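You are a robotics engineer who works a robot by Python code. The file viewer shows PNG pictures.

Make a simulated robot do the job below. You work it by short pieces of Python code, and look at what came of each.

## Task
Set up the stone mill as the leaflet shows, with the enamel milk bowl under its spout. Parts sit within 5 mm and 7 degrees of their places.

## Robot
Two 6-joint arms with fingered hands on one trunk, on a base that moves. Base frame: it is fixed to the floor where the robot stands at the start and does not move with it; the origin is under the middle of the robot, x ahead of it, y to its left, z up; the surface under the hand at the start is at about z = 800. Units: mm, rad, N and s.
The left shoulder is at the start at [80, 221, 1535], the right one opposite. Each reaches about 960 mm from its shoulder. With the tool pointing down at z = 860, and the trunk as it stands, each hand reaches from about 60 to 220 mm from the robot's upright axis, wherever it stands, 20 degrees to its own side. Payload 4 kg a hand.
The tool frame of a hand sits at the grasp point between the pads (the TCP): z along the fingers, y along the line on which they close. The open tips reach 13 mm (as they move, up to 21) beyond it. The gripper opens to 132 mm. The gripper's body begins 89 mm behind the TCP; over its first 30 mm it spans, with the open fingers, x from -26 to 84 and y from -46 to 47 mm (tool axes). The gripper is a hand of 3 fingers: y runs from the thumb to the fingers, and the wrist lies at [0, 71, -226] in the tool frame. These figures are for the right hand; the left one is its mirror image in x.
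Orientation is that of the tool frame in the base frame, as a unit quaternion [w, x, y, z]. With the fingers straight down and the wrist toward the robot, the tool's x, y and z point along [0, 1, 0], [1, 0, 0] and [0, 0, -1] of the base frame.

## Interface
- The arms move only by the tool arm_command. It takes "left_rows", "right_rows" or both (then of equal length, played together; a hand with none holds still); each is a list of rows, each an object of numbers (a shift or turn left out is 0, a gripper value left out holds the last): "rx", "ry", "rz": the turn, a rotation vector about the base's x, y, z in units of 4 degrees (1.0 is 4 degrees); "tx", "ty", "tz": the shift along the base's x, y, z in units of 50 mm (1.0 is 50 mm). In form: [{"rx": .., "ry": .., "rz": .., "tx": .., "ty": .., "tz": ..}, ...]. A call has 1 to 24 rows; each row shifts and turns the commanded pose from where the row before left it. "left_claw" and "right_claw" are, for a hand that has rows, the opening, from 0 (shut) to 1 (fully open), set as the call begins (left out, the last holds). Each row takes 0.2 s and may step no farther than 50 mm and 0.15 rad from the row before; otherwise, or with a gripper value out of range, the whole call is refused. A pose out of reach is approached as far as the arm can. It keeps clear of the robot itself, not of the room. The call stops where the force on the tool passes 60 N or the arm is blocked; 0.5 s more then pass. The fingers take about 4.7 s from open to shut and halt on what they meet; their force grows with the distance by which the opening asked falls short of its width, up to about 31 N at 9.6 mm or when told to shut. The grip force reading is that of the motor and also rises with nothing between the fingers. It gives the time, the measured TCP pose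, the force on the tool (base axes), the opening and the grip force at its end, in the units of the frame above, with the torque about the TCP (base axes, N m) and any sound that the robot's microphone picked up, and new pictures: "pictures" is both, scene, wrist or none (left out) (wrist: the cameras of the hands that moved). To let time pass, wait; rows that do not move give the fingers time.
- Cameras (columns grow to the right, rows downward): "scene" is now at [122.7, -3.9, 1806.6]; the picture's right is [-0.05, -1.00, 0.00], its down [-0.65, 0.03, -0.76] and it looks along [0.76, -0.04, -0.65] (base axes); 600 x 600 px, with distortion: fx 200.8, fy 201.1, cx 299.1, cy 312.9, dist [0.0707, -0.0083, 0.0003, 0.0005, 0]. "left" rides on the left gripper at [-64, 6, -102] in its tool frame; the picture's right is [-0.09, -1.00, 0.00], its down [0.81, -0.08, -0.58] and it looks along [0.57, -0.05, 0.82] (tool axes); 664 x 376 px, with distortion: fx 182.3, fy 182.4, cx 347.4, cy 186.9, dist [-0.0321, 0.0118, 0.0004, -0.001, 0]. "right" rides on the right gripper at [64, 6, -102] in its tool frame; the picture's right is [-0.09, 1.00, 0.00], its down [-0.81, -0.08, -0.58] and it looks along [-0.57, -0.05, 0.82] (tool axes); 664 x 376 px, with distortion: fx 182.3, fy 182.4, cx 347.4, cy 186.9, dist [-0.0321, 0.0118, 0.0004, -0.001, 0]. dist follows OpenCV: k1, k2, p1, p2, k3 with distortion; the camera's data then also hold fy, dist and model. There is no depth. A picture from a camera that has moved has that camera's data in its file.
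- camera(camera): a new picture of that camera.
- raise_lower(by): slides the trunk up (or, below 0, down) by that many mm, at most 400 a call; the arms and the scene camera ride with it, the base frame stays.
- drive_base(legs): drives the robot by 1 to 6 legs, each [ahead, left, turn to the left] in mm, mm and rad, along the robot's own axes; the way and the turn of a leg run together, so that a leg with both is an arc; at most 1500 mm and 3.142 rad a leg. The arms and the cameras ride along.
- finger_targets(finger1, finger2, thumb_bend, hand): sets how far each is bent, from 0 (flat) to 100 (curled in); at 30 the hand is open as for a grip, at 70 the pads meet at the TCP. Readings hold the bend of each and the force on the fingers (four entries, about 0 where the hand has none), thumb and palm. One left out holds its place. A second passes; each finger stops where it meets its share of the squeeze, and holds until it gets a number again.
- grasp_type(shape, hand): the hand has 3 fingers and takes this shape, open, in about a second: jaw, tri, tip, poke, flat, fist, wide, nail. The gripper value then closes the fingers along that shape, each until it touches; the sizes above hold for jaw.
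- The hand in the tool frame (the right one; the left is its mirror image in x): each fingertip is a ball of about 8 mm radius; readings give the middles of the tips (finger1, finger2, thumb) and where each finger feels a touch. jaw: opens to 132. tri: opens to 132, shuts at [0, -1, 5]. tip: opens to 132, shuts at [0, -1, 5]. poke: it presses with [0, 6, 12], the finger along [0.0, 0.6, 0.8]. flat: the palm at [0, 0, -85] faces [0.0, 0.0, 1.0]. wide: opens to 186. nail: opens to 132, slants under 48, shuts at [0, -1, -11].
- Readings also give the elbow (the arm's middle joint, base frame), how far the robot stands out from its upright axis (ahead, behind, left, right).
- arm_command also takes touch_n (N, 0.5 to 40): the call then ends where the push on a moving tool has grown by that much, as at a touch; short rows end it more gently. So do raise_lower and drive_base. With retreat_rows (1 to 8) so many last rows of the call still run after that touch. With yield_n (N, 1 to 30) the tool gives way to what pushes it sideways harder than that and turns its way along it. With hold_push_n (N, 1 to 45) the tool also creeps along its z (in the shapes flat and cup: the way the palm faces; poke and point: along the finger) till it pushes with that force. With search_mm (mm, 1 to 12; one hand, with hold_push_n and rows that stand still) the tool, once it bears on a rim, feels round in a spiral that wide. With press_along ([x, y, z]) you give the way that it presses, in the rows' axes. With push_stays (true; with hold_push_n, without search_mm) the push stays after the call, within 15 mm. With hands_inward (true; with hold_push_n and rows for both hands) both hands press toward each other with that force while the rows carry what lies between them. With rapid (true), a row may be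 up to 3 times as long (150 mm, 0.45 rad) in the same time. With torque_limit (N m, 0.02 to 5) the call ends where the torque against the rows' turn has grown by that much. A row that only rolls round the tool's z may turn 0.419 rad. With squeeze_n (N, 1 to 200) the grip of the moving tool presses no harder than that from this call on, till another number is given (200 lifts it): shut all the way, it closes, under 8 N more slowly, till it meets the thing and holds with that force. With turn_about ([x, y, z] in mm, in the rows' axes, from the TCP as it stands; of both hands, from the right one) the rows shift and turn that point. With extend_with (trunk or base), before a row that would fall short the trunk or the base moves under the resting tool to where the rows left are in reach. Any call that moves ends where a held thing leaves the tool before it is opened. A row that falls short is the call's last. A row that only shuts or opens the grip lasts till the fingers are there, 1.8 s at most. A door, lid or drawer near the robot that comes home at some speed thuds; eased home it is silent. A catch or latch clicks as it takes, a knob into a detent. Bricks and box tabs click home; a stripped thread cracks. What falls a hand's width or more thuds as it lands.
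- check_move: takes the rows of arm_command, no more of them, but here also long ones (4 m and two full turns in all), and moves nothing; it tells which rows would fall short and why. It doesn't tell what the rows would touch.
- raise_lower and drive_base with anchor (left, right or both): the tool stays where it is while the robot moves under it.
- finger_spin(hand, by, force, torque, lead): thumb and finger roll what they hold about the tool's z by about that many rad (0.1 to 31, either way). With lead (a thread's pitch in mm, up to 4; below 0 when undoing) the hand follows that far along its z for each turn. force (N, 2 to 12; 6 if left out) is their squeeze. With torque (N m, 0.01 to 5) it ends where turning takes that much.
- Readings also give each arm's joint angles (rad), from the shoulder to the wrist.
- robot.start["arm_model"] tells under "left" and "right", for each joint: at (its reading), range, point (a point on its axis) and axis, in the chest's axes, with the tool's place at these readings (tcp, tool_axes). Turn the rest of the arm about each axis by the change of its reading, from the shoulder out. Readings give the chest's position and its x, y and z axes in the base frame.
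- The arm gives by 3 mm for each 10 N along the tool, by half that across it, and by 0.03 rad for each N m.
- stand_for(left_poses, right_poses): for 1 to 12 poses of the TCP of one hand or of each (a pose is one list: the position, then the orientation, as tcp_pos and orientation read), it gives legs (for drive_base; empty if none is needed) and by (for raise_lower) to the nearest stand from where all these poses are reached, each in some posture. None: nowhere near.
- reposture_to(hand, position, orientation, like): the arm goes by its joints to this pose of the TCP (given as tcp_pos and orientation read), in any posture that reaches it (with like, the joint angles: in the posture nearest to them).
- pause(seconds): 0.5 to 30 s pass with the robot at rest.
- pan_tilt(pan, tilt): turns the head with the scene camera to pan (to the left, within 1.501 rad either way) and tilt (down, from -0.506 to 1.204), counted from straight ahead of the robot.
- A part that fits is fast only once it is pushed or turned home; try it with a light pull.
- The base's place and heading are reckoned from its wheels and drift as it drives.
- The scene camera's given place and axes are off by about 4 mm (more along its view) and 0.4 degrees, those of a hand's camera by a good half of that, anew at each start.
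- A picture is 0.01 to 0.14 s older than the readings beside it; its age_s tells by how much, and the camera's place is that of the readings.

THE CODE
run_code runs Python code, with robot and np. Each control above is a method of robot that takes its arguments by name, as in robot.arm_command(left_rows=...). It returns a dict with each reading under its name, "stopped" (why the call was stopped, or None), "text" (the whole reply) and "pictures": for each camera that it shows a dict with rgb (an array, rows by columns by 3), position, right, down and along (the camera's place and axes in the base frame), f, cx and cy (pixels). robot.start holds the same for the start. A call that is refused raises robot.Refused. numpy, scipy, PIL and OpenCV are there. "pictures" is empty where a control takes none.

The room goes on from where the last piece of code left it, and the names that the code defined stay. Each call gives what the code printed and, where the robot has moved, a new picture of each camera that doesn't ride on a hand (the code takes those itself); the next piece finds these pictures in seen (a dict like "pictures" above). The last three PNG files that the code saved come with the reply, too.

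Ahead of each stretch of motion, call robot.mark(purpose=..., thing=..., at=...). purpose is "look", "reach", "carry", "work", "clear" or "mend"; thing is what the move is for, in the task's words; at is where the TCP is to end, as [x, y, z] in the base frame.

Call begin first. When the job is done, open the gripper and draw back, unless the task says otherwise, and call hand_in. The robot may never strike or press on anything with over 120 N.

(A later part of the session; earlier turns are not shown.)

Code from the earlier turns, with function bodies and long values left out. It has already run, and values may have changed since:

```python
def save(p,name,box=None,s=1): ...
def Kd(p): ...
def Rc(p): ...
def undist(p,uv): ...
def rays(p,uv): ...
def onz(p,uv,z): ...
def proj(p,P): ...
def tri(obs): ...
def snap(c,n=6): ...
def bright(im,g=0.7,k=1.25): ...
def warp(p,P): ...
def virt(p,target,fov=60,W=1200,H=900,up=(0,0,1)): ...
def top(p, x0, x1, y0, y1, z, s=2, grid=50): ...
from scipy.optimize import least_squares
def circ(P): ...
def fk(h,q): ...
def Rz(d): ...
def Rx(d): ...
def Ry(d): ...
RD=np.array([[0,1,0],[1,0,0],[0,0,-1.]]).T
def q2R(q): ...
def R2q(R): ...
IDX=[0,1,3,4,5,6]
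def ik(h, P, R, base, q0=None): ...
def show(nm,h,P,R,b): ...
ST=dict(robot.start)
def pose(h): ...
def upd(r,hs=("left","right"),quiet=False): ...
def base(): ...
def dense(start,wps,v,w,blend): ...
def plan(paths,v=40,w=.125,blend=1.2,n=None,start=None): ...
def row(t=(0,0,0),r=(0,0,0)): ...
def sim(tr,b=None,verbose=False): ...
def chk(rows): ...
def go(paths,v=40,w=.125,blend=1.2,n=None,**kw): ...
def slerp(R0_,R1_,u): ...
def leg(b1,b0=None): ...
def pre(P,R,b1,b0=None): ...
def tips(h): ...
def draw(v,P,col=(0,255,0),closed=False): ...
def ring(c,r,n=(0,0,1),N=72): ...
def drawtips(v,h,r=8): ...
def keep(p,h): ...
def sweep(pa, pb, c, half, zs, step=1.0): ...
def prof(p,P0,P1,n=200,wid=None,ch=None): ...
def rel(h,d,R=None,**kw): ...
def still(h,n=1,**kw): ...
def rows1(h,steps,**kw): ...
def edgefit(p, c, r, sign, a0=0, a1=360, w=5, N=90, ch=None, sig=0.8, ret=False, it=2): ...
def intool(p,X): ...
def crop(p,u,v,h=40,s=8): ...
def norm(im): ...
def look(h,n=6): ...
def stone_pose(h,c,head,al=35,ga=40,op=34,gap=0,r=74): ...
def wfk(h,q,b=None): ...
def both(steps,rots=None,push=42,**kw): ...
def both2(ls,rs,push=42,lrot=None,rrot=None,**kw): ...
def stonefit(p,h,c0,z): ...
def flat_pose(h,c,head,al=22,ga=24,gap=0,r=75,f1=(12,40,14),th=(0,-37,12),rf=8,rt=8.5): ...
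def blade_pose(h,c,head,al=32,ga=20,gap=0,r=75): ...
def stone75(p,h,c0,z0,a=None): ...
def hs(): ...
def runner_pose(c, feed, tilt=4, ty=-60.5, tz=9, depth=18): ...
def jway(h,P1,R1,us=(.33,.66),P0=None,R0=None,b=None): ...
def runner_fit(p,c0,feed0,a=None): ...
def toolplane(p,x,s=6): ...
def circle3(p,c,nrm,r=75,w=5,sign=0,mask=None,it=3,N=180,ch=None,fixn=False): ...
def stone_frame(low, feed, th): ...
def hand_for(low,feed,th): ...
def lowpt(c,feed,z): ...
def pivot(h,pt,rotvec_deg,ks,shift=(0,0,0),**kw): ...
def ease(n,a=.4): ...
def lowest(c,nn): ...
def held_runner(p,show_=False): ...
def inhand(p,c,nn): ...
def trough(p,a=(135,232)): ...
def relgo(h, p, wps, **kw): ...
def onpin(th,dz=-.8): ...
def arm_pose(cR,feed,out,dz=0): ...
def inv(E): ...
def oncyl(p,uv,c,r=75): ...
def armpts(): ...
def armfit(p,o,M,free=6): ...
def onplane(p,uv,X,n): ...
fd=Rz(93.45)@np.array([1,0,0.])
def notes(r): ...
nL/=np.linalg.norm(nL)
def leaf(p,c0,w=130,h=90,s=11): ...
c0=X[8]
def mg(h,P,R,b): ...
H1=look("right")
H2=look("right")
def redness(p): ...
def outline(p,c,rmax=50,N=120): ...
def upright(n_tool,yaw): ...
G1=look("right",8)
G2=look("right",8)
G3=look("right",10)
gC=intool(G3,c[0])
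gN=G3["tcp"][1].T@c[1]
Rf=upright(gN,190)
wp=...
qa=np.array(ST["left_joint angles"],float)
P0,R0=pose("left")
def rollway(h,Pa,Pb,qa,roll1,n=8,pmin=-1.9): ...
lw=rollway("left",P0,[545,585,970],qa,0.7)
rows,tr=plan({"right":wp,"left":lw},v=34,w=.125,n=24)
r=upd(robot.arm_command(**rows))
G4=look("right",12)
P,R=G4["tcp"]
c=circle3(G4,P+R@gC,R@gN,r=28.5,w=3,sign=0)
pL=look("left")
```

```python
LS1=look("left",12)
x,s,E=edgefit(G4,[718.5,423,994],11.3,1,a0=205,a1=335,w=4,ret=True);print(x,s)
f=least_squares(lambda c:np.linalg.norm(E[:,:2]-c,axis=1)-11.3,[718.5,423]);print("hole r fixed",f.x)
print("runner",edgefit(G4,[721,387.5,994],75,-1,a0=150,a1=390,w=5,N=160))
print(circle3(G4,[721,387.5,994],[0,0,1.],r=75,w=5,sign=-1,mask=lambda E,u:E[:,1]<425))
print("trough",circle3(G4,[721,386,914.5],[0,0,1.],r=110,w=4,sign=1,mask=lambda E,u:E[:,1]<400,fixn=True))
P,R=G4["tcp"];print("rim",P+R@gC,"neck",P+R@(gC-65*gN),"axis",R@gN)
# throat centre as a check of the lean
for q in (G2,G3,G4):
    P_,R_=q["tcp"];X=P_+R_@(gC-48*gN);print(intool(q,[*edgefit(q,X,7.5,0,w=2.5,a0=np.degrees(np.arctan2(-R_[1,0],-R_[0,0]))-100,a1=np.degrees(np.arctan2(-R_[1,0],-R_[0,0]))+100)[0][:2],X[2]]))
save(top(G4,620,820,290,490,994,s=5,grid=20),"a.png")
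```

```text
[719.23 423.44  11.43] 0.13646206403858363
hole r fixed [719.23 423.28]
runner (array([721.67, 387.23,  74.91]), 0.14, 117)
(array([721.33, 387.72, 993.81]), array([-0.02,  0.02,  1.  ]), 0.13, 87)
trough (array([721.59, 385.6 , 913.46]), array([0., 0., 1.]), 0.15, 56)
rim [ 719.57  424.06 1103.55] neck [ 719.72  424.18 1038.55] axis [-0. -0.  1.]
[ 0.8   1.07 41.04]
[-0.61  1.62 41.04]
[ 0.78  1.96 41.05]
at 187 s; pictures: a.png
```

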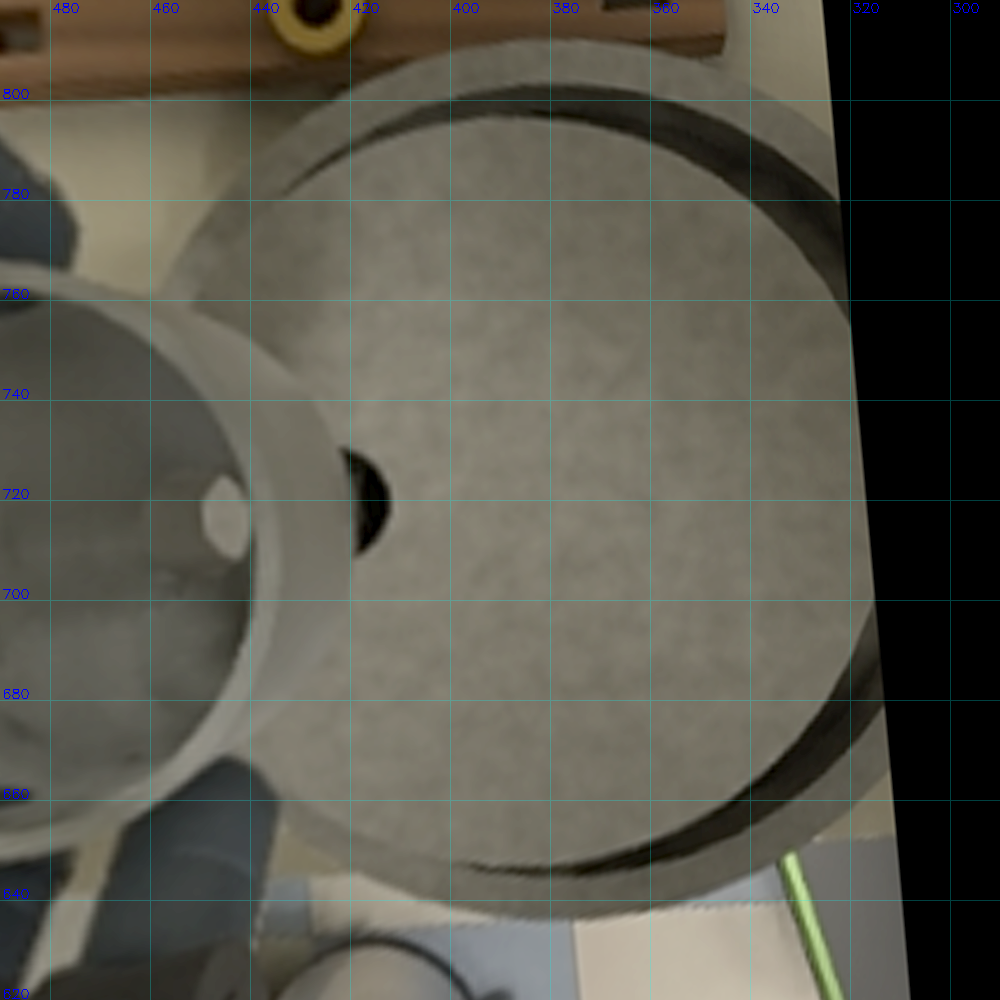

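```python
FEED=np.array([719.25,423.3,994.]);dF=FEED[:2]-np.array([721.67,387.23])
r=relgo("right",G4,[(FEED+[0,0,77]-Rf@gC,Rf)],v=15)
G5=look("right",10)
x=edgefit(G5,[721,387.5,994],75,-1,a0=150,a1=390,w=5,N=160);print(x,"hole",x[0][:2]+dF)
P,R=G5["tcp"];print("rim",P+R@gC,"neck",P+R@(gC-65*gN),"axis",R@gN)
save(np.hstack([top(q,670,770,370,470,994,s=7,grid=10) for q in (G4,G5)]),"a.png")
```

```text
t 189.5 stopped: None {'right_touch': [[9.5, 28.0, 5.4], [-8.7, 27.9, 5.0], [0.3, -27.4, 4.6]], "right joints allow a turn about the tool's z of": [1.047, -0.873]}
  right [ 720.7  422.8 1065.7] [0.007, 0.766, -0.642, -0.003] F [ 0.  -0.2 -0.4] T [0.03 0.01 0.02] w 49.8 gf 15.7 ff [8.0, 8.0, 0.0, 0.0, 15.8, 0.0] q [-0.97  0.87  1.12 -0.61 -1.63 -2.18]
(array([720.81, 387.17,  75.03]), 0.15, 99) hole [718.39 423.24]
rim [ 717.95  422.77 1072.14] neck [ 718.12  422.97 1007.14] axis [-0. -0.  1.]
at 189 s; pictures: scene, a.png
```

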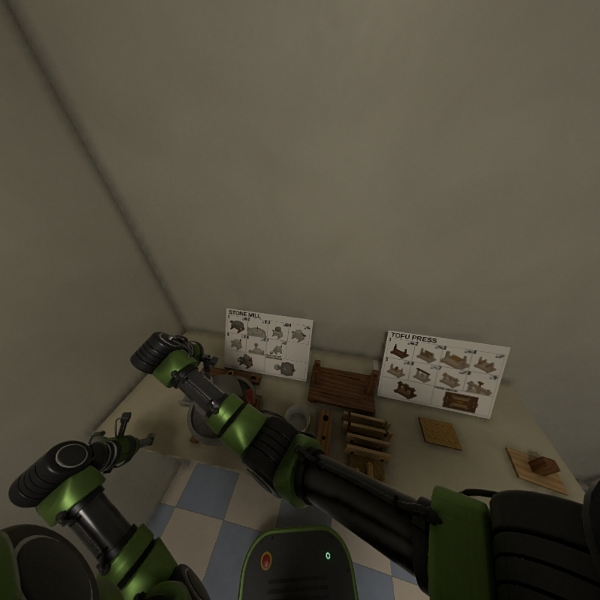

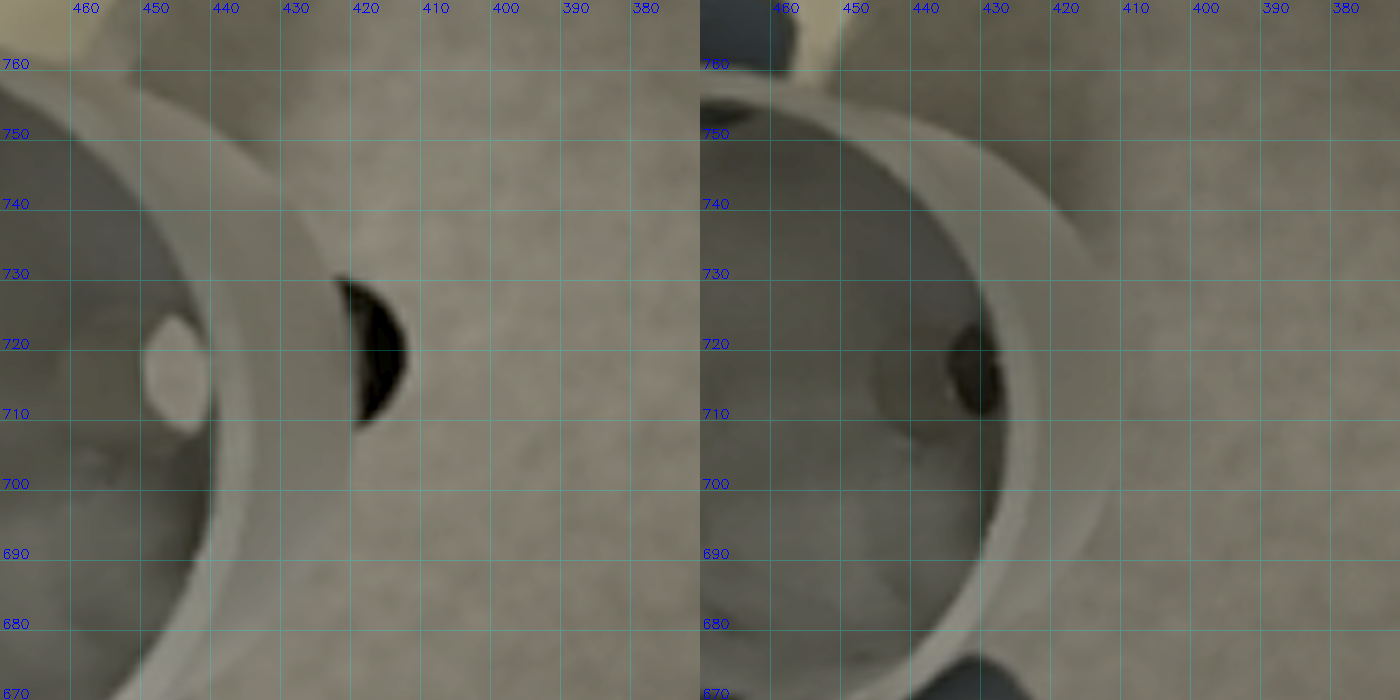

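```python
r=rows1("right",[[.3,.4,-2.5]]+[[0,0,-2.5]]*12,touch_n=4)
notes(r)
G6=look("right",10)
x=edgefit(G6,[721,387.5,994],75,-1,a0=150,a1=390,w=5,N=160);print(x,"hole",x[0][:2]+dF)
P,R=G6["tcp"];print("rim",P+R@gC,"neck",P+R@(gC-65*gN),"axis",R@gN)
save(np.hstack([crop(q,351,160,60,6) for q in (G5,G6)]),"a.png")
```

```text
t 192.8 stopped: stopped in row 13 (right hand): the force on the tool changed by as much as was asked; the commanded pose now lies on the row's line, as far along as the tool got {'right_touch': [[9.6, 27.3, 4.8], [-8.9, 27.0, 5.2], [0.0, -27.0, 4.2]], "right joints allow a turn about the tool's z of": [0.873, -0.873], 'stopped in row 13 (right hand)': "the force on the tool changed by as much as was asked; the commanded pose now lies on the row's line, as far along as the tool got"}
  right [ 722.1  422.3 1038.3] [0.007, 0.766, -0.642, -0.003] F [0.2 0.3 1. ] T [0.02 0.01 0.02] w 49.6 gf 16.3 ff [8.3, 7.6, 0.0, 0.1, 15.5, 0.0] q [-0.97  0.84  1.09 -0.6  -1.58 -2.15]
["stopped in row 13 (right hand): the force on the tool changed by as much as was asked; the commanded pose now lies on the row's line, as far along as the tool got"]
(array([721.  , 387.41,  75.36]), 0.23, 67) hole [718.58 423.48]
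rim [ 719.18  422.23 1044.92] neck [719.36 422.37 979.92] axis [-0. -0.  1.]
at 193 s; pictures: scene, a.png
```

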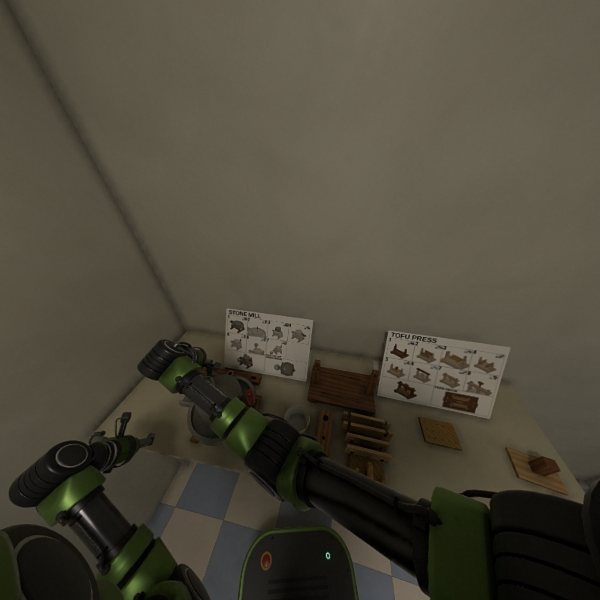

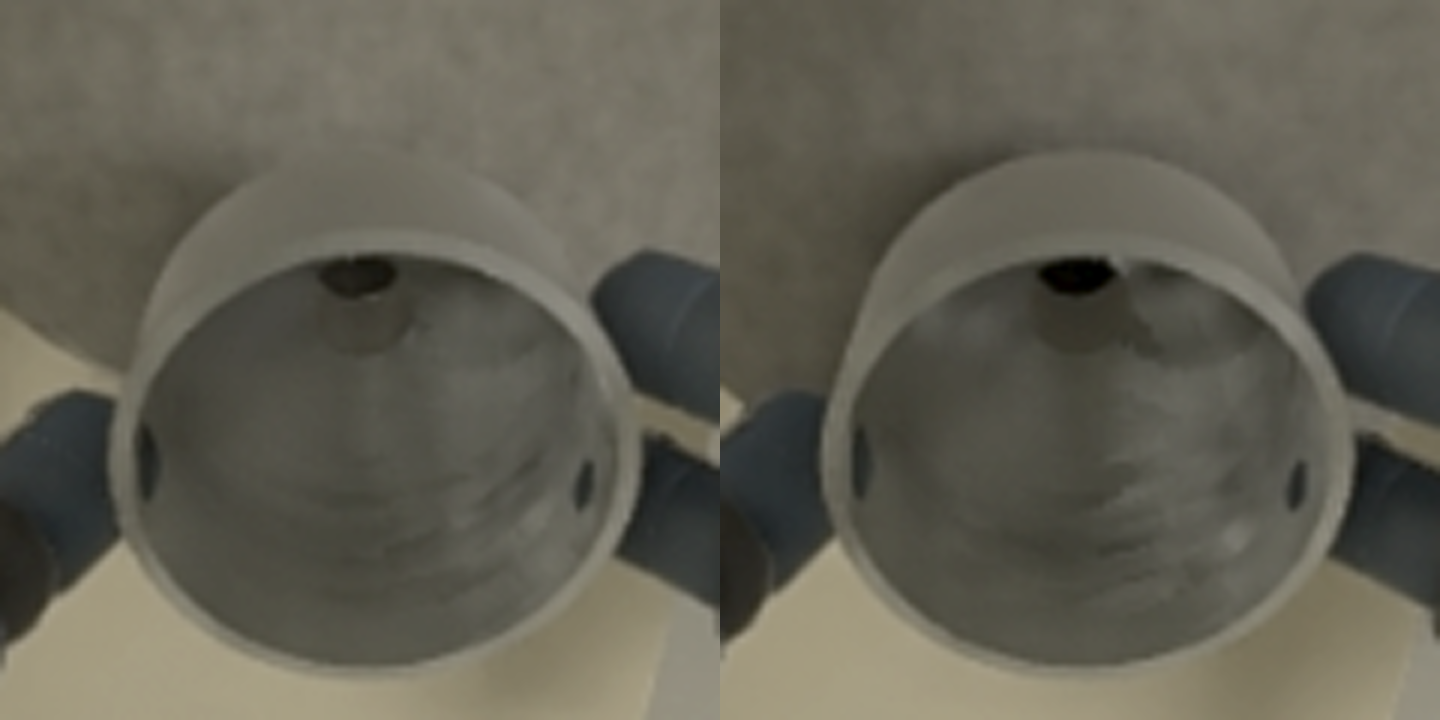

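```python
robot.mark(purpose="work",thing="hopper",at=[722,422,1038])
r=still("right",4,hold_push_n=7,press_along=[0,0,-1])
G7=look("right",8);P,R=G7["tcp"];print("rim",P+R@gC)
robot.mark(purpose="clear",thing="hopper",at=[722,415,1080])
r=rows1("right",[[0,0,2],[0,0,0],[0,0,0]],right_claw=78/132)
G8=look("right",12);P,R=G8["tcp"]
print(circle3(G8,[718.6,423.4,1045],[0,0,1.],r=28.5,w=3,sign=0,fixn=True))
print(edgefit(G8,[718.6,423.4,1045],26,1,w=2))
x=edgefit(G8,[721,387.5,994],75,-1,a0=150,a1=390,w=5,N=160);print(x,"hole",x[0][:2]+dF)
save(np.hstack([crop(q,351,160,60,6) for q in (G7,G8)]),"a.png")
```

```text
t 193.7 stopped: None {'left_mean force': [-0.09, -0.16, 0.03], 'right_mean force': [-0.33, -0.77, 4.0], 'right_touch': [[9.1, 27.8, 5.0], [-9.2, 26.9, 4.9], [0.1, -27.7, 3.9]], "right joints allow a turn about the tool's z of": [0.873, -0.873]}
  right [ 721.9  422.3 1037.8] [0.005, 0.767, -0.642, -0.002] F [ 0.  -1.6  5.8] T [ 0.03 -0.02  0.01] w 49.6 gf 15.6 ff [8.7, 7.8, 0.0, 0.1, 15.6, 0.0] q [-0.97  0.84  1.08 -0.61 -1.58 -2.15]
rim [ 719.    422.63 1044.02]
t 194.9 stopped: None {'left_mean force': [0.05, -0.09, 0.01], 'right_mean force': [-0.05, -0.23, 0.54], "right joints allow a turn about the tool's z of": [0.873, -0.873]}
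  right [ 720.5  422.3 1034.9] [0.007, 0.766, -0.643, -0.003] F [-0.1 -0.1  0.5] T [-0.02  0.01  0.  ] w 77.0 gf 0.0 ff [0.0, 0.0, 0.0, 0.1, 0.1, 0.1] q [-0.97  0.84  1.09 -0.6  -1.58 -2.15]
(array([ 720.04,  427.09, 1039.47]), array([0., 0., 1.]), 0.33, 142)
(array([719.77, 422.41,  25.95]), 0.1, 90)
(array([721.04, 387.72,  74.92]), 0.15, 69) hole [718.62 423.79]
at 195 s; pictures: scene, a.png
```

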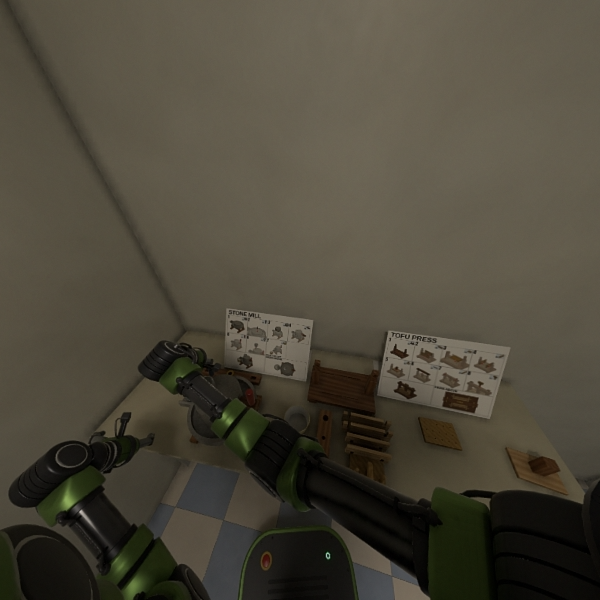

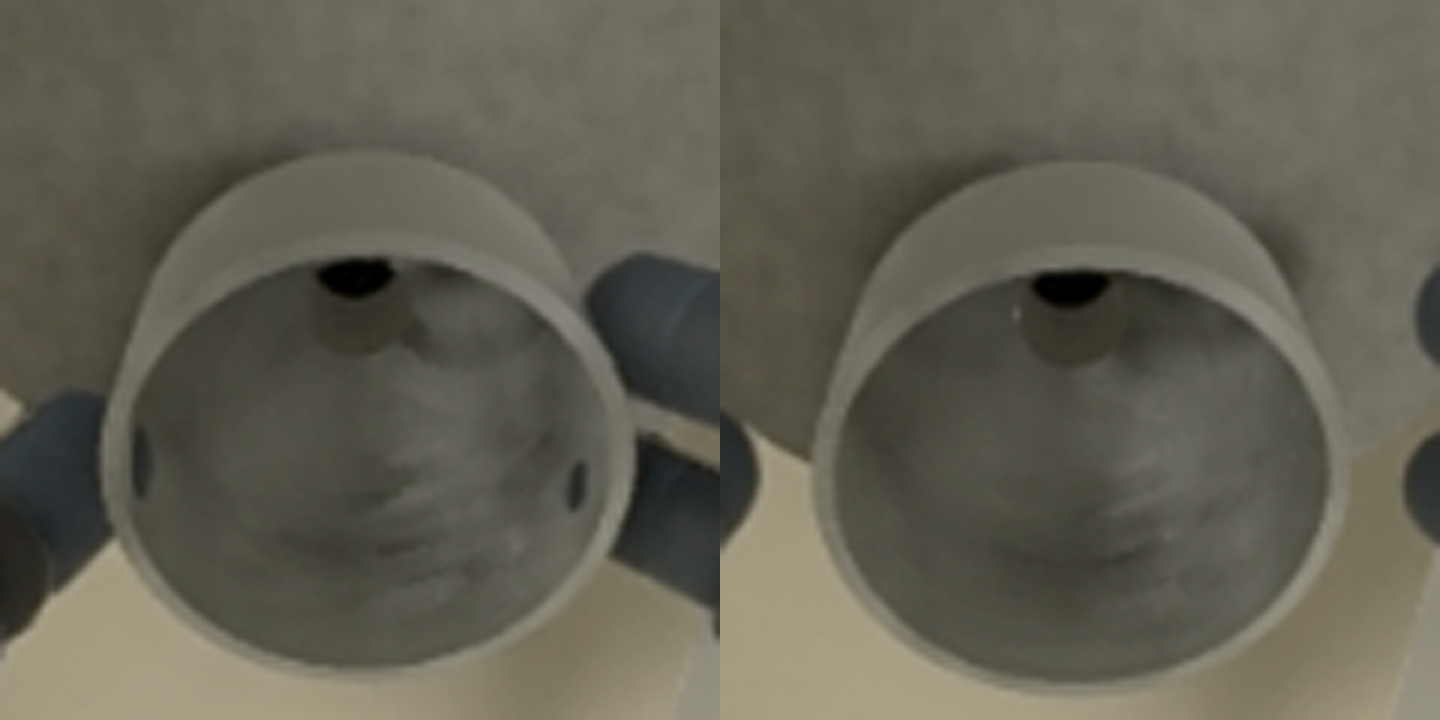

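```python
ims=[]
for q in (H1,H2,G1,G2):
    ims.append(top(q,700,830,45,175,852,s=4,grid=10))
save(np.vstack([np.hstack(ims[:2]),np.hstack(ims[2:])]),"a.png")
v=virt(LS1,[700,530,890],50,1300,900);save(v,"b.png");vS1=v
v=virt(H2,[767,112,830],50,1200,900)
draw(v,ring([767,112,852],51),(0,255,0),True);draw(v,ring([767,112,803],45),(255,0,0),True);save(v,"c.png")
```

```text
at 195 s; pictures: a.png, b.png, c.png
```

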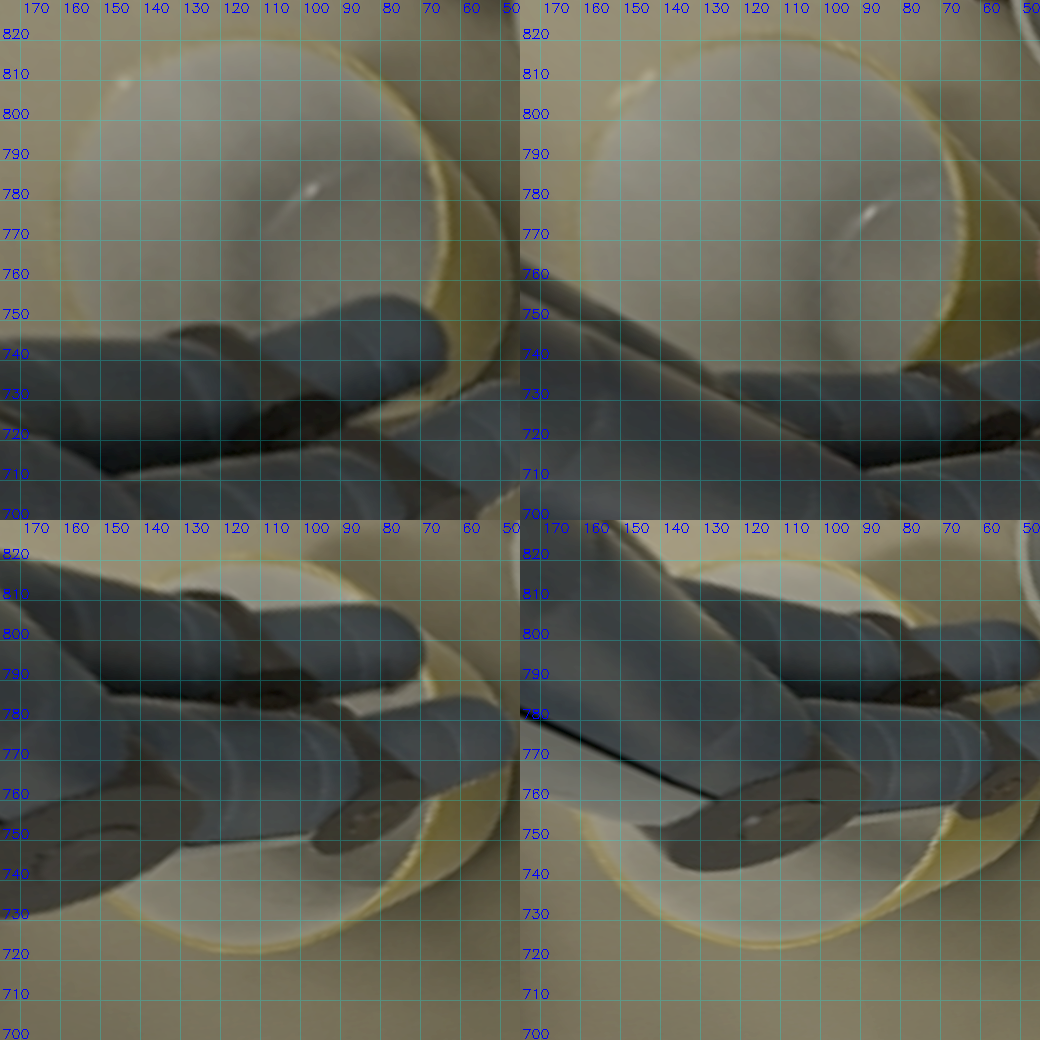

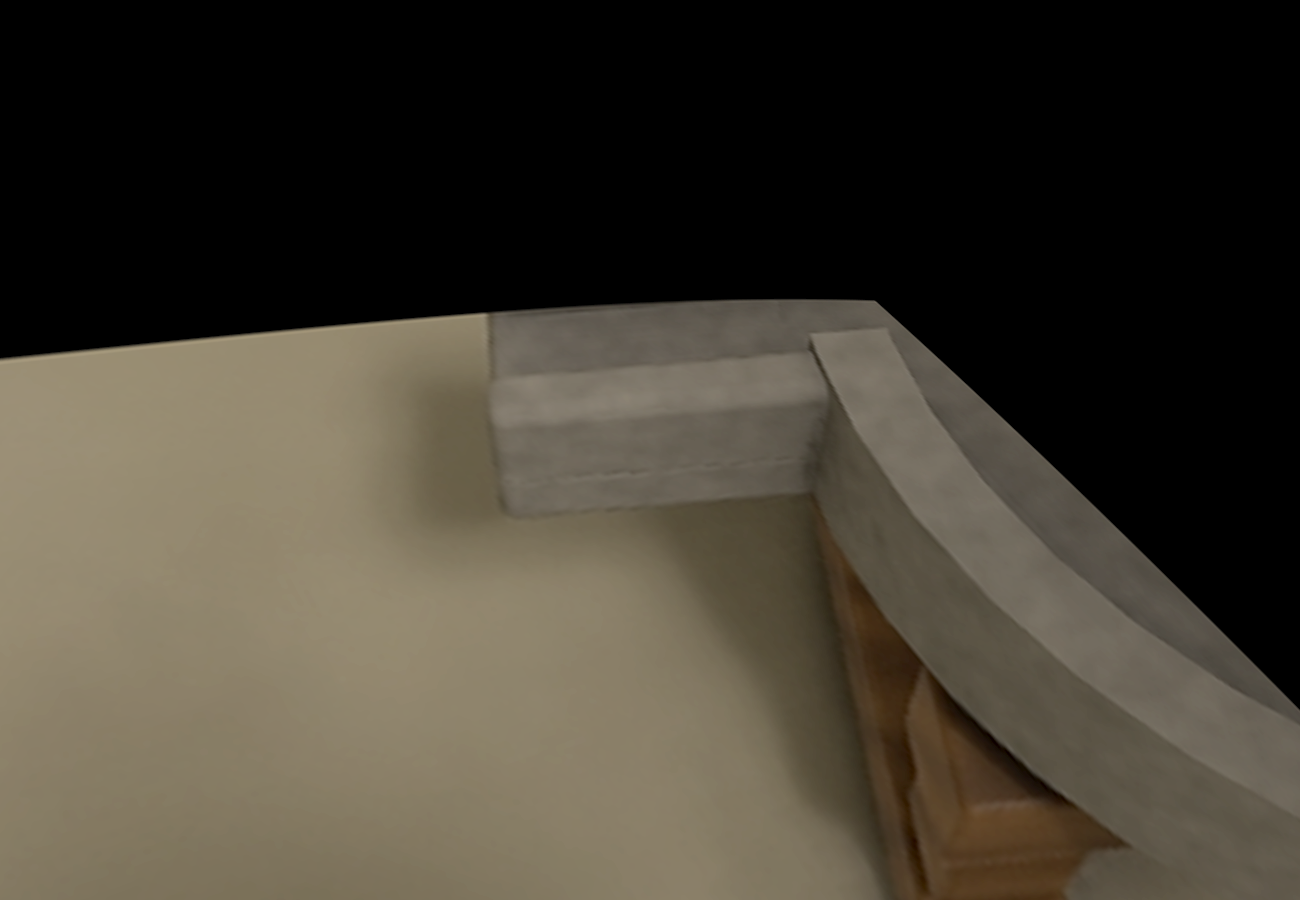

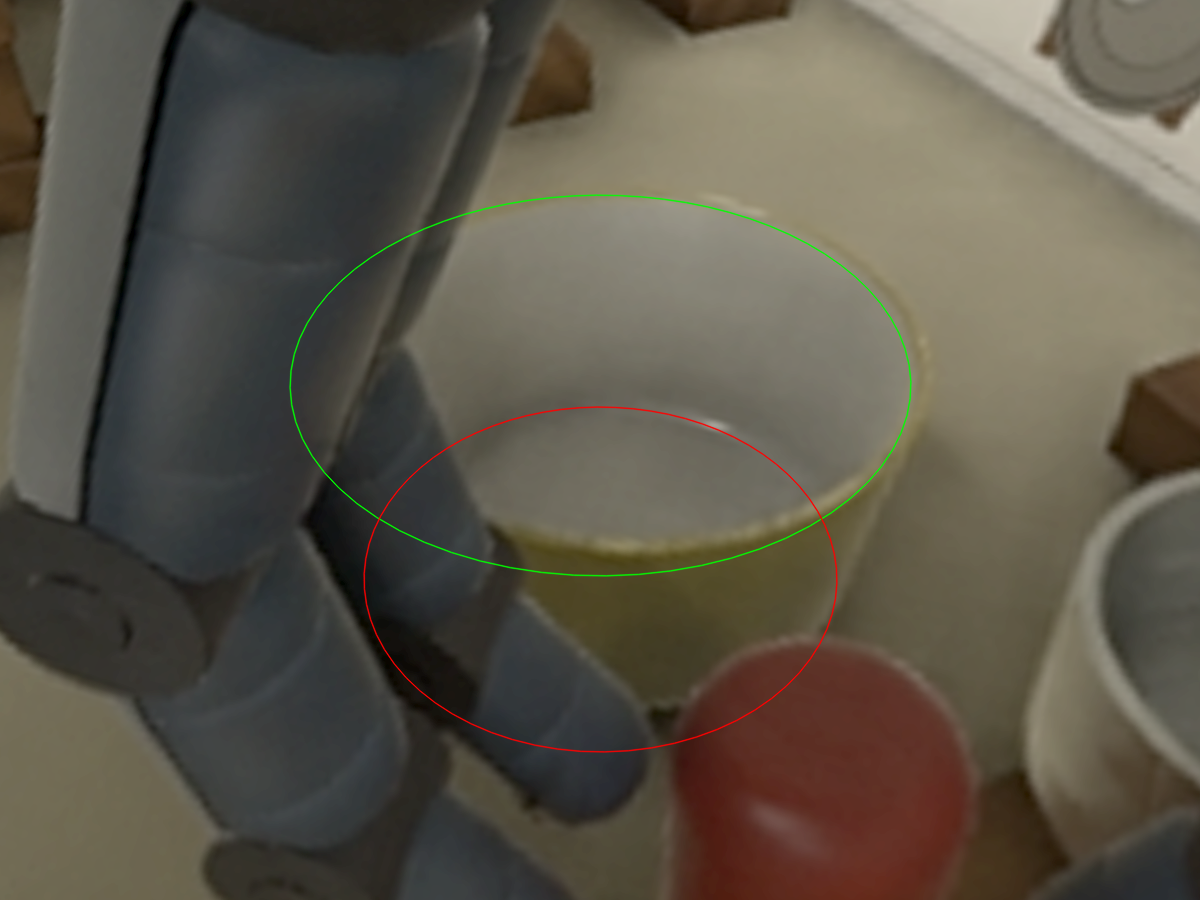

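```python
AX=np.array([721.2,385.8,0]);lat=np.array([fd[1],-fd[0],0.])
def mill(X): X=np.atleast_2d(X)-AX;return np.c_[X@fd,X@lat,X[:,2]]
print(mill(onplane(vS1,np.array([(506,518),(492,422),(812,492),(826,400),(503,486)],float),AX-22*lat,lat)).round(1))
def dcyl(X,c,r,z0,z1):
    a=np.linalg.norm(X[:,:2]-c[:2],axis=1)-r;b_=np.maximum(z0-X[:,2],X[:,2]-z1)
    return np.hypot(np.maximum(a,0),np.maximum(b_,0))+np.minimum(np.maximum(a,b_),0)
def dbox(M,lo,hi):
    d=np.maximum(np.array(lo)-M,M-np.array(hi));return np.linalg.norm(np.maximum(d,0),axis=1)+np.minimum(d.max(1),0)
def world(X):
    M=mill(X)
    return dict(runner=dcyl(X,AX,76,900,994),trough=dcyl(X,AX,123,872,915),hopper=dcyl(X,np.array([719.,423]),29,994,1046),handle=dcyl(X,np.array([729.,265]),12,950,1047),
      crank=dbox(M,[-141,-15,953],[-70,15,975]),spout=dbox(M,[110,-22,874],[175,22,912]),stand=dbox(M,[-106,-106,800],[106,106,875]),
      rack=dbox(X,[675,-22,800],[850,30,825]),press=dbox(X,[862,-200,800],[1040,105,845]),post=dcyl(X,np.array([950.,76]),28,800,990),boards=dbox(X,[600,-250,800],[860,-52,868]),beam=dbox(X,[845,325,800],[920,635,850]),
      leaflet=np.where((X[:,1]>100)&(X[:,1]<560),(X-c0)@nL,999))
def body(h,P,R,pts,w):
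    s=-1 if h=="left" else 1;y=w/2+8;k=44+.2*w;S=[]
    for x,sg in((12,1),(-12,1),(0,-1)):
        for u in np.linspace(0,1,5): S.append((x,sg*(y+(k-y)*u),4-49*u,8+4*u));S.append((x,sg*(k+(32-k)*u),-45-52*u,13))
    for x in(0,30,58): S.append((s*x,0,-113,27))
    for y_ in(-20,20): S.append((0,y_,-113,28))
    S+=[(0,15,-150,45),(0,45,-190,40),(s*60,0,-150,30)]
    S=np.array(S,float);X=S[:,:3]@R.T+P;rad=S[:,3]
    A=[(pts[5],68)]+[(pts[3]+(pts[5]-pts[3])*u,r_) for u,r_ in((0,70),(.2,58),(.4,52),(.6,45),(.8,45))]
    return np.vstack([X,[a for a,_ in A]]),np.r_[rad,[r_ for _,r_ in A]]
def clear(tr,W,held=None):
    Bs={}
    for h,ps in tr.items():
        q=ST[h+"_joint angles"];best={};Bs[h]=[];mm=9;we=0
        for i,(P,R) in enumerate(ps):
            q,e,m,pts=ik(h,P,R,base(),q);X,rad=body(h,P,R,pts,W[h]);mm=min(mm,m);we=max(we,e)
            if held is not None and h=="left": X=np.vstack([X,held@R.T+P]);rad=np.r_[rad,np.zeros(len(held))]
            Bs[h].append((X,rad))
            for k,d in world(X).items():
                d=d-rad;j=d.argmin()
                if k not in best or d[j]<best[k][0]: best[k]=(round(float(d[j])),i,int(j))
        print(h,"err",round(we,1),"margin",round(mm,2),q[IDX],{k:v for k,v in best.items() if v[0]<60})
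    if len(Bs)==2:
        print("arms",[round(float((np.linalg.norm(a[0][:,None]-b_[0][None],axis=2)-a[1][:,None]-b_[1][None]).min())) for a,b_ in zip(*Bs.values())])
PL,RL=pose("left");qa=np.array(ST["left_joint angles"],float)
lw=rollway("left",PL,[520,400,935],qa,1.85,n=3)
Rb=Rz(143)@RD;BOWL=np.array([772,112.5,852.])
lw+=[([545,225,915],Rz(150)@RD),([650,118,905],Rz(143)@RD),([772,112.5,890],Rb)]
P,R=pose("right")
rw=[(P+[0,-5,50],None),([715,260,1088],Rz(188)@RD),([690,0,1020],Rz(178)@RD),([660,-230,960],Rz(150)@RD)]
rows,tr=plan({"right":rw,"left":lw},v=40,w=.125,n=23)
for h in tr: print(max(np.linalg.norm([x["rx"],x["ry"],x["rz"]])*np.radians(4) for x in rows[h+"_rows"]),max(np.linalg.norm([x["tx"],x["ty"],x["tz"]])*50 for x in rows[h+"_rows"]))
clear(tr,{"left":120,"right":77});sim(tr,verbose=True)
```

```text
[[169.8 -22.  887.2]
 [169.8 -22.  912.9]
 [119.2 -22.  887.8]
 [119.3 -22.  912.2]
 [169.5 -22.  896.3]]
[ 0.91 -0.22  2.31  0.71 -1.9   1.08] [536. 523. 958.] [ 0.28  0.46 -0.84] 129
[ 0.86 -0.28  2.37  0.78 -1.9   1.47] [528. 461. 946.] [ 0.19  0.27 -0.94] 140
[ 0.76 -0.33  2.39  0.76 -1.9   1.85] [520. 400. 935.] [ 0.04  0.05 -1.  ] 151
0.068357234741248 33.51236157653928
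0.1149527390672093 36.83342846957599
right err 35.0 margin 0.0 [ 0.2  -0.63  2.57 -0.42 -1.39 -2.55] {'runner': (28, 0, 20), 'hopper': (9, 1, 10), 'handle': (31, 7, 20)}
left err 0.0 margin 0.06 [-0.48  0.03  1.92  0.32 -1.32  2.68] {'runner': (56, 10, 21), 'trough': (17, 10, 20), 'handle': (55, 23, 38), 'crank': (59, 19, 32), 'stand': (46, 13, 20), 'press': (46, 23, 20)}
arms [98, 96, 98, 109, 125, 145, 146, 150, 156, 165, 176, 192, 184, 176, 168, 161, 154, 137, 126, 127, 144, 176, 207, 223]
[ 720.  422. 1035.] [-0.97  0.85  1.07 -0.6  -1.58 -2.14] el [ 562.   90. 1185.] wr [ 654.  412. 1267.] 0.0
[ 720.  421. 1048.] [-0.97  0.86  1.09 -0.6  -1.61 -2.16] el [ 563.   92. 1187.] wr [ 654.  410. 1280.] 0.0
[ 720.  412. 1068.] [-0.97  0.85  1.17 -0.61 -1.66 -2.2 ] el [ 564.   90. 1185.] wr [ 654.  402. 1300.] 0.0
[ 720.  390. 1081.] [-0.96  0.8   1.3  -0.61 -1.73 -2.25] el [ 563.   79. 1171.] wr [ 652.  379. 1313.] 0.0
[ 719.  360. 1086.] [-0.95  0.74  1.45 -0.62 -1.79 -2.3 ] el [ 561.   62. 1151.] wr [ 651.  350. 1317.] 0.0
[ 717.  327. 1087.] [-0.94  0.66  1.59 -0.63 -1.84 -2.35] el [ 559.   42. 1131.] wr [ 649.  317. 1318.] 0.0
[ 716.  293. 1087.] [-0.92  0.59  1.73 -0.64 -1.88 -2.39] el [ 557.   22. 1113.] wr [ 647.  283. 1318.] 0.0
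[ 714.  260. 1084.] [-0.9   0.52  1.85 -0.65 -1.92 -2.42] el [ 554.    1. 1097.] wr [ 644.  251. 1315.] 0.0
[ 712.  228. 1079.] [-0.88  0.45  1.95 -0.65 -1.95 -2.45] el [ 549.  -21. 1082.] wr [ 642.  219. 1310.] 0.0
[ 709.  195. 1071.] [-0.87  0.37  2.05 -0.66 -1.97 -2.46] el [ 543.  -45. 1068.] wr [ 638.  189. 1302.] 0.0
[ 706.  163. 1063.] [-0.84  0.3   2.14 -0.66 -1.98 -2.47] el [ 537.  -71. 1056.] wr [ 635.  158. 1293.] 0.0
[ 703.  131. 1054.] [-0.82  0.22  2.23 -0.67 -1.98 -2.48] el [ 528.  -97. 1045.] wr [ 632.  127. 1285.] 0.0
[ 699.   98. 1046.] [-0.79  0.14  2.31 -0.66 -1.98 -2.48] el [ 519. -125. 1037.] wr [ 629.   96. 1276.] 0.0
[ 696.   66. 1037.] [-0.75  0.06  2.38 -0.65 -1.97 -2.49] el [ 507. -153. 1031.] wr [ 626.   66. 1268.] 0.0
[ 693.   34. 1029.] [-0.71 -0.03  2.45 -0.64 -1.94 -2.48] el [ 492. -182. 1027.] wr [ 622.   35. 1259.] 0.0
[ 690.    2. 1020.] [-0.66 -0.12  2.51 -0.62 -1.92 -2.47] el [ 474. -211. 1026.] wr [ 619.    5. 1251.] 0.0
[ 686.  -31. 1012.] [-0.6  -0.21  2.56 -0.61 -1.88 -2.45] el [ 453. -238. 1028.] wr [ 616.  -23. 1243.] 0.0
[ 682.  -63. 1004.] [-0.54 -0.28  2.57 -0.61 -1.84 -2.42] el [ 435. -255. 1032.] wr [ 619.  -41. 1229.] 11.1
[678. -95. 995.] [-0.46 -0.35  2.57 -0.61 -1.79 -2.39] el [ 413. -270. 1037.] wr [ 622.  -62. 1214.] 21.0
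[ 673. -127.  987.] [-0.36 -0.42  2.57 -0.59 -1.72 -2.38] el [ 386. -280. 1045.] wr [ 625.  -86. 1199.] 28.6
[ 669. -159.  978.] [-0.23 -0.5   2.57 -0.56 -1.63 -2.39] el [ 354. -281. 1054.] wr [ 626. -115. 1186.] 33.3
[ 665. -191.  970.] [-0.06 -0.57  2.57 -0.51 -1.53 -2.43] el [ 321. -267. 1065.] wr [ 625. -147. 1174.] 35.0
[ 662. -217.  963.] [ 0.11 -0.61  2.57 -0.45 -1.43 -2.5 ] el [ 298. -243. 1073.] wr [ 622. -175. 1168.] 33.7
[ 660. -230.  960.] [ 0.2  -0.63  2.57 -0.42 -1.39 -2.55] el [ 290. -227. 1076.] wr [ 620. -189. 1165.] 32.2
sim right rows 23 worst err 35.0 min margin 0.0 [ 0.2  -0.63  2.57 -0.42 -1.39 -2.55]
[545. 585. 970.] [ 0.92 -0.12  2.23  0.55 -1.91  0.69] el [ 338.  208. 1026.] wr [ 440.  503. 1171.] 0.0
[544. 577. 968.] [ 0.92 -0.13  2.24  0.57 -1.91  0.74] el [ 337.  204. 1026.] wr [ 439.  499. 1171.] 0.0
[542. 562. 965.] [ 0.92 -0.15  2.26  0.61 -1.92  0.84] el [ 334.  196. 1026.] wr [ 437.  492. 1170.] 0.0
[539. 543. 962.] [ 0.92 -0.18  2.29  0.66 -1.92  0.96] el [ 331.  186. 1027.] wr [ 434.  482. 1169.] 0.0
[536. 523. 958.] [ 0.91 -0.21  2.31  0.7  -1.91  1.08] el [ 327.  176. 1028.] wr [ 431.  473. 1169.] 0.0
[534. 503. 954.] [ 0.9  -0.23  2.33  0.74 -1.91  1.2 ] el [ 323.  168. 1029.] wr [ 431.  463. 1168.] 0.0
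[531. 483. 950.] [ 0.89 -0.26  2.35  0.76 -1.91  1.33] el [ 320.  160. 1030.] wr [ 432.  455. 1168.] 0.0
[528. 462. 946.] [ 0.87 -0.28  2.36  0.77 -1.91  1.46] el [ 316.  153. 1032.] wr [ 434.  446. 1168.] 0.0
[526. 441. 943.] [ 0.84 -0.3   2.38  0.77 -1.91  1.59] el [ 311.  148. 1033.] wr [ 438.  438. 1167.] 0.0
[523. 420. 939.] [ 0.8  -0.32  2.39  0.77 -1.91  1.71] el [ 306.  142. 1034.] wr [ 444.  429. 1166.] 0.0
[523. 393. 935.] [ 0.75 -0.35  2.41  0.75 -1.88  1.81] el [ 295.  132. 1038.] wr [ 449.  412. 1164.] 0.0
[526. 362. 931.] [ 0.66 -0.42  2.44  0.73 -1.82  1.89] el [ 275.  118. 1044.] wr [ 456.  387. 1160.] 0.0
[531. 326. 926.] [ 0.53 -0.49  2.47  0.69 -1.73  1.97] el [ 246.  108. 1053.] wr [ 463.  354. 1156.] 0.0
[536. 290. 922.] [ 0.36 -0.55  2.49  0.64 -1.61  2.07] el [ 213.  111. 1063.] wr [ 471.  320. 1153.] 0.0
[543. 254. 918.] [ 0.16 -0.59  2.5   0.57 -1.49  2.21] el [ 183.  132. 1070.] wr [ 480.  287. 1149.] 0.0
[556. 222. 915.] [-0.05 -0.58  2.49  0.49 -1.4   2.38] el [ 172.  168. 1068.] wr [ 495.  257. 1145.] 0.0
[577. 193. 912.] [-0.23 -0.53  2.45  0.41 -1.35  2.52] el [ 184.  201. 1060.] wr [ 517.  231. 1143.] 0.0
[602. 167. 910.] [-0.36 -0.45  2.4   0.35 -1.34  2.62] el [ 212.  220. 1048.] wr [ 543.  206. 1140.] 0.0
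[629. 142. 907.] [-0.45 -0.36  2.33  0.31 -1.35  2.69] el [ 245.  228. 1038.] wr [ 571.  183. 1138.] 0.0
[658. 125. 904.] [-0.5  -0.27  2.25  0.3  -1.35  2.72] el [ 279.  226. 1031.] wr [ 601.  167. 1134.] 0.0
[692. 117. 900.] [-0.5  -0.18  2.16  0.3  -1.35  2.71] el [ 313.  220. 1027.] wr [ 635.  159. 1130.] 0.0
[728. 114. 895.] [-0.49 -0.08  2.06  0.31 -1.35  2.7 ] el [ 347.  214. 1026.] wr [ 672.  157. 1126.] 0.0
[757. 113. 892.] [-0.48 -0.01  1.97  0.31 -1.33  2.68] el [ 375.  209. 1028.] wr [ 701.  156. 1122.] 0.0
[772. 112. 890.] [-0.48  0.03  1.92  0.32 -1.32  2.68] el [ 388.  207. 1029.] wr [ 716.  155. 1121.] 0.0
sim left rows 23 worst err 0.0 min margin 0.06 [-0.48  0.03  1.92  0.32 -1.32  2.68]
at 195 s; pictures: none, as the robot has not moved
```

```python
rw=[(P+[0,-3,52],None),([735,260,1088],Rz(188)@RD),([760,20,1020],Rz(172)@RD),([770,-170,965],Rz(148)@RD)]
lw2=lw[:3]+[([558,235,918],Rz(150)@RD),([655,120,905],Rz(143)@RD),([772,112.5,890],Rb)]
rows,tr=plan({"right":rw,"left":lw2},v=40,w=.125,n=22)
for h in tr: print(max(np.linalg.norm([x["rx"],x["ry"],x["rz"]])*np.radians(4) for x in rows[h+"_rows"]),max(np.linalg.norm([x["tx"],x["ty"],x["tz"]])*50 for x in rows[h+"_rows"]))
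clear(tr,{"left":118,"right":77});chk(rows)
print([p[0].round() for p in tr["right"][:6]])
```

```text
0.06850878243106844 32.39210085277572
0.11873656133099746 38.05969929397252
right err 0.0 margin 0.07 [ 0.01 -0.26  2.44 -0.51 -1.67 -2.47] {'runner': (28, 0, 20), 'hopper': (9, 1, 10), 'handle': (35, 8, 10)}
left err 0.0 margin 0.08 [-0.48  0.03  1.92  0.32 -1.32  2.68] {'runner': (56, 10, 21), 'trough': (17, 10, 20), 'handle': (51, 17, 37), 'crank': (56, 18, 32), 'stand': (45, 12, 20), 'press': (47, 22, 20)}
arms [98, 96, 97, 108, 125, 145, 152, 156, 163, 172, 184, 186, 176, 166, 155, 143, 131, 121, 120, 123, 137, 152, 161]
left hand would fall short: row 11, 12, 13, 14, 15, 16, 17, 18 (row 11: the arm would meet the robot's body; short by 10.0 mm and 0.017 rad; another posture of the arm reaches the last pose; with extend_with the robot looks for a place from which the rows are in reach)
left fingertips at the last pose, as now bent (base frame): [[732.0, 157.0, 886.0], [719.0, 137.0, 885.0], [820.0, 76.0, 886.0]]
right fingertips at the last pose, as now bent (base frame): [[725.0, -156.0, 960.0], [737.0, -135.0, 960.0], [811.0, -195.0, 961.0]]
[array([ 720.,  422., 1035.]), array([ 720.,  422., 1048.]), array([ 721.,  415., 1068.]), array([ 723.,  395., 1081.]), array([ 725.,  368., 1087.]), array([ 728.,  336., 1087.])]
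at 195 s; pictures: scene
```

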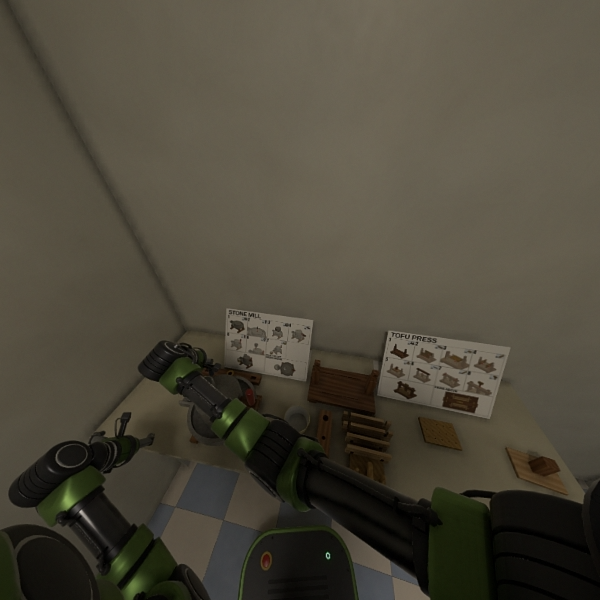

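```python
b0=base()
def elb(P,R,b):
    q,e,m,pts=ik("left",P,R,b,qq0);d=Rz(b[2]).T@(pts[3]-[b[0],b[1],0]);return f"{'X' if e>1 else ' '}{m:.2f}({d[0]:.0f},{d[1]:.0f})"
qq0=np.zeros(7);qq0[IDX]=[.5,-.3,2.3,.7,-1.7,1.9]
for nm,b in (("now",b0),("up90",b0[:3]+[b0[3]+90]),("up150",b0[:3]+[b0[3]+150]),("back100",[b0[0]-95,b0[1]-31,b0[2],b0[3]])):
    print(nm)
    for th in (110,125,140,155):
        print("  ",th,[elb(P_,Rz(th)@RD,b) for P_ in ([545,500,935],[530,440,935],[528,386,935],[535,320,935],[560,250,930],[620,160,915])])
    print("   ",[ (elb(P_,Rz(t)@RD,b),ik("left",P_,Rz(t)@RD,b,qq0)[0][IDX][2].round(2)) for P_,t in (([772,112,845],135),([710,567,845],183.5),([706,630,860],183.5))])
```

```text
now
   110 ['X0.00(87,223)', 'X0.00(37,187)', 'X0.00(2,174)', 'X0.00(-24,179)', ' 0.00(-16,204)', ' 0.27(18,239)']
   125 ['X0.00(97,232)', 'X0.00(51,194)', 'X0.00(18,175)', 'X0.00(-10,173)', ' 0.12(-37,201)', ' 0.23(1,247)']
   140 ['X0.00(103,240)', 'X0.00(62,199)', 'X0.00(31,177)', ' 0.11(-17,165)', ' 0.08(-57,201)', ' 0.20(-11,256)']
   155 [' 0.03(105,243)', ' 0.05(63,199)', ' 0.13(21,168)', ' 0.08(-37,157)', ' 0.05(-76,208)', ' 0.16(-17,267)']
    [(' 0.52(124,201)', np.float64(1.8)), (' 0.68(184,281)', np.float64(1.56)), (' 0.69(216,317)', np.float64(1.41))]
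up90
   110 ['X0.00(102,237)', 'X0.00(56,198)', 'X0.00(23,179)', 'X0.00(-7,175)', ' 0.21(-37,201)', ' 0.49(-1,244)']
   125 ['X0.00(105,241)', 'X0.00(63,201)', ' 0.01(31,177)', ' 0.15(-20,164)', ' 0.35(-56,198)', ' 0.46(-16,252)']
   140 [' 0.07(100,237)', ' 0.10(57,194)', ' 0.17(18,164)', ' 0.33(-36,154)', ' 0.32(-74,199)', ' 0.44(-27,262)']
   155 [' 0.23(87,224)', ' 0.26(45,180)', ' 0.35(3,152)', ' 0.31(-54,148)', ' 0.30(-91,207)', ' 0.23(-31,274)']
    [(' 0.65(123,202)', np.float64(1.54)), (' 0.83(187,283)', np.float64(1.28)), (' 0.92(220,320)', np.float64(1.13))]
up150
   110 ['X0.00(116,251)', 'X0.00(72,210)', ' 0.00(40,187)', ' 0.13(-6,175)', ' 0.35(-36,201)', ' 0.63(1,244)']
   125 [' 0.05(109,247)', ' 0.07(67,204)', ' 0.14(29,176)', ' 0.29(-20,164)', ' 0.53(-54,198)', ' 0.64(-13,251)']
   140 [' 0.20(97,235)', ' 0.23(55,191)', ' 0.30(16,163)', ' 0.46(-35,155)', ' 0.50(-71,199)', ' 0.62(-24,261)']
   155 [' 0.36(85,221)', ' 0.40(43,178)', ' 0.48(3,151)', ' 0.49(-52,149)', ' 0.48(-86,207)', ' 0.28(-28,273)']
    [(' 0.76(136,196)', np.float64(1.32)), (' 0.97(203,293)', np.float64(1.02)), (' 0.80(238,333)', np.float64(0.84))]
back100
   110 ['X0.00(177,282)', 'X0.00(129,246)', 'X0.00(98,227)', 'X0.00(77,219)', ' 0.00(87,221)', ' 0.22(113,215)']
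   125 ['X0.00(177,288)', 'X0.00(135,253)', 'X0.00(107,232)', ' 0.01(85,221)', ' 0.16(68,219)', ' 0.37(97,218)']
   140 [' 0.02(175,291)', ' 0.02(136,256)', ' 0.07(104,231)', ' 0.17(68,215)', ' 0.30(50,218)', ' 0.43(83,221)']
   155 [' 0.17(162,281)', ' 0.17(122,246)', ' 0.22(88,223)', ' 0.28(51,210)', ' 0.26(35,218)', ' 0.27(73,224)']
    [(' 0.64(209,173)', np.float64(1.49)), (' 0.66(267,309)', np.float64(1.18)), (' 0.76(297,345)', np.float64(0.98))]
at 195 s; pictures: none, as the robot has not moved
```

```python
robot.mark(purpose="clear",thing="hopper",at=[636,385,1085])
P,R=pose("right")
r=go({"right":[(P+[0,0,32],None),(P+[1,-10,50],None)]},v=20)
G9=look("right",10)
r=upd(robot.drive_base(legs=[[-90,0,0]]));notes(r);print(base())
G10=look("right",10);LS2=look("left",10)
save(bright(G9["rgb"]),"a.png",s=2);save(bright(G10["rgb"]),"b.png",s=2);save(bright(LS2["rgb"]),"c.png",s=2)
for q in (G9,G10): print(edgefit(q,[721,387.5,994],75,-1,a0=150,a1=390,w=6,N=160))
```

```text
t 196.5 stopped: None {"right joints allow a turn about the tool's z of": [0.698, -0.873]}
  right [ 722.8  413.3 1086.4] [0.007, 0.766, -0.643, -0.003] F [ 0.5  0.1 -0.2] T [ 0.    0.01 -0.01] w 77.2 gf 0.1 ff [0.0, 0.0, 0.1, 0.0, 0.0, 0.0] q [-0.96  0.87  1.19 -0.61 -1.68 -2.23]
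t 198.5 stopped: None {}
  left [461.4 556.4 970.1] [0.23, -0.142, 0.917, 0.294] F [ 0.5 -0.1  0. ] T [0.01 0.01 0.04] w 102.0 gf 0.2 ff [0.1, 0.0, 0.0, 0.1, 0.0, 0.0] q [ 0.91 -0.13  2.24  0.55 -1.9   0.7 ]
  right [ 640.7  383.9 1085.4] [0.008, 0.765, -0.643, -0.003] F [-0.3 -0.3 -0.4] T [0.01 0.03 0.02] w 77.2 gf 0.1 ff [0.1, 0.1, 0.1, 0.0, 0.1, 0.0] q [-0.96  0.87  1.19 -0.6  -1.68 -2.23]
[]
[243.4, -49.6, np.float64(18.02364245900421), 1400.6]
(array([721.06, 386.81,  74.85]), 0.14, 138)
(array([721.9 , 387.03,  74.94]), 0.19, 99)
at 198 s; pictures: scene, a.png, b.png, c.png
```

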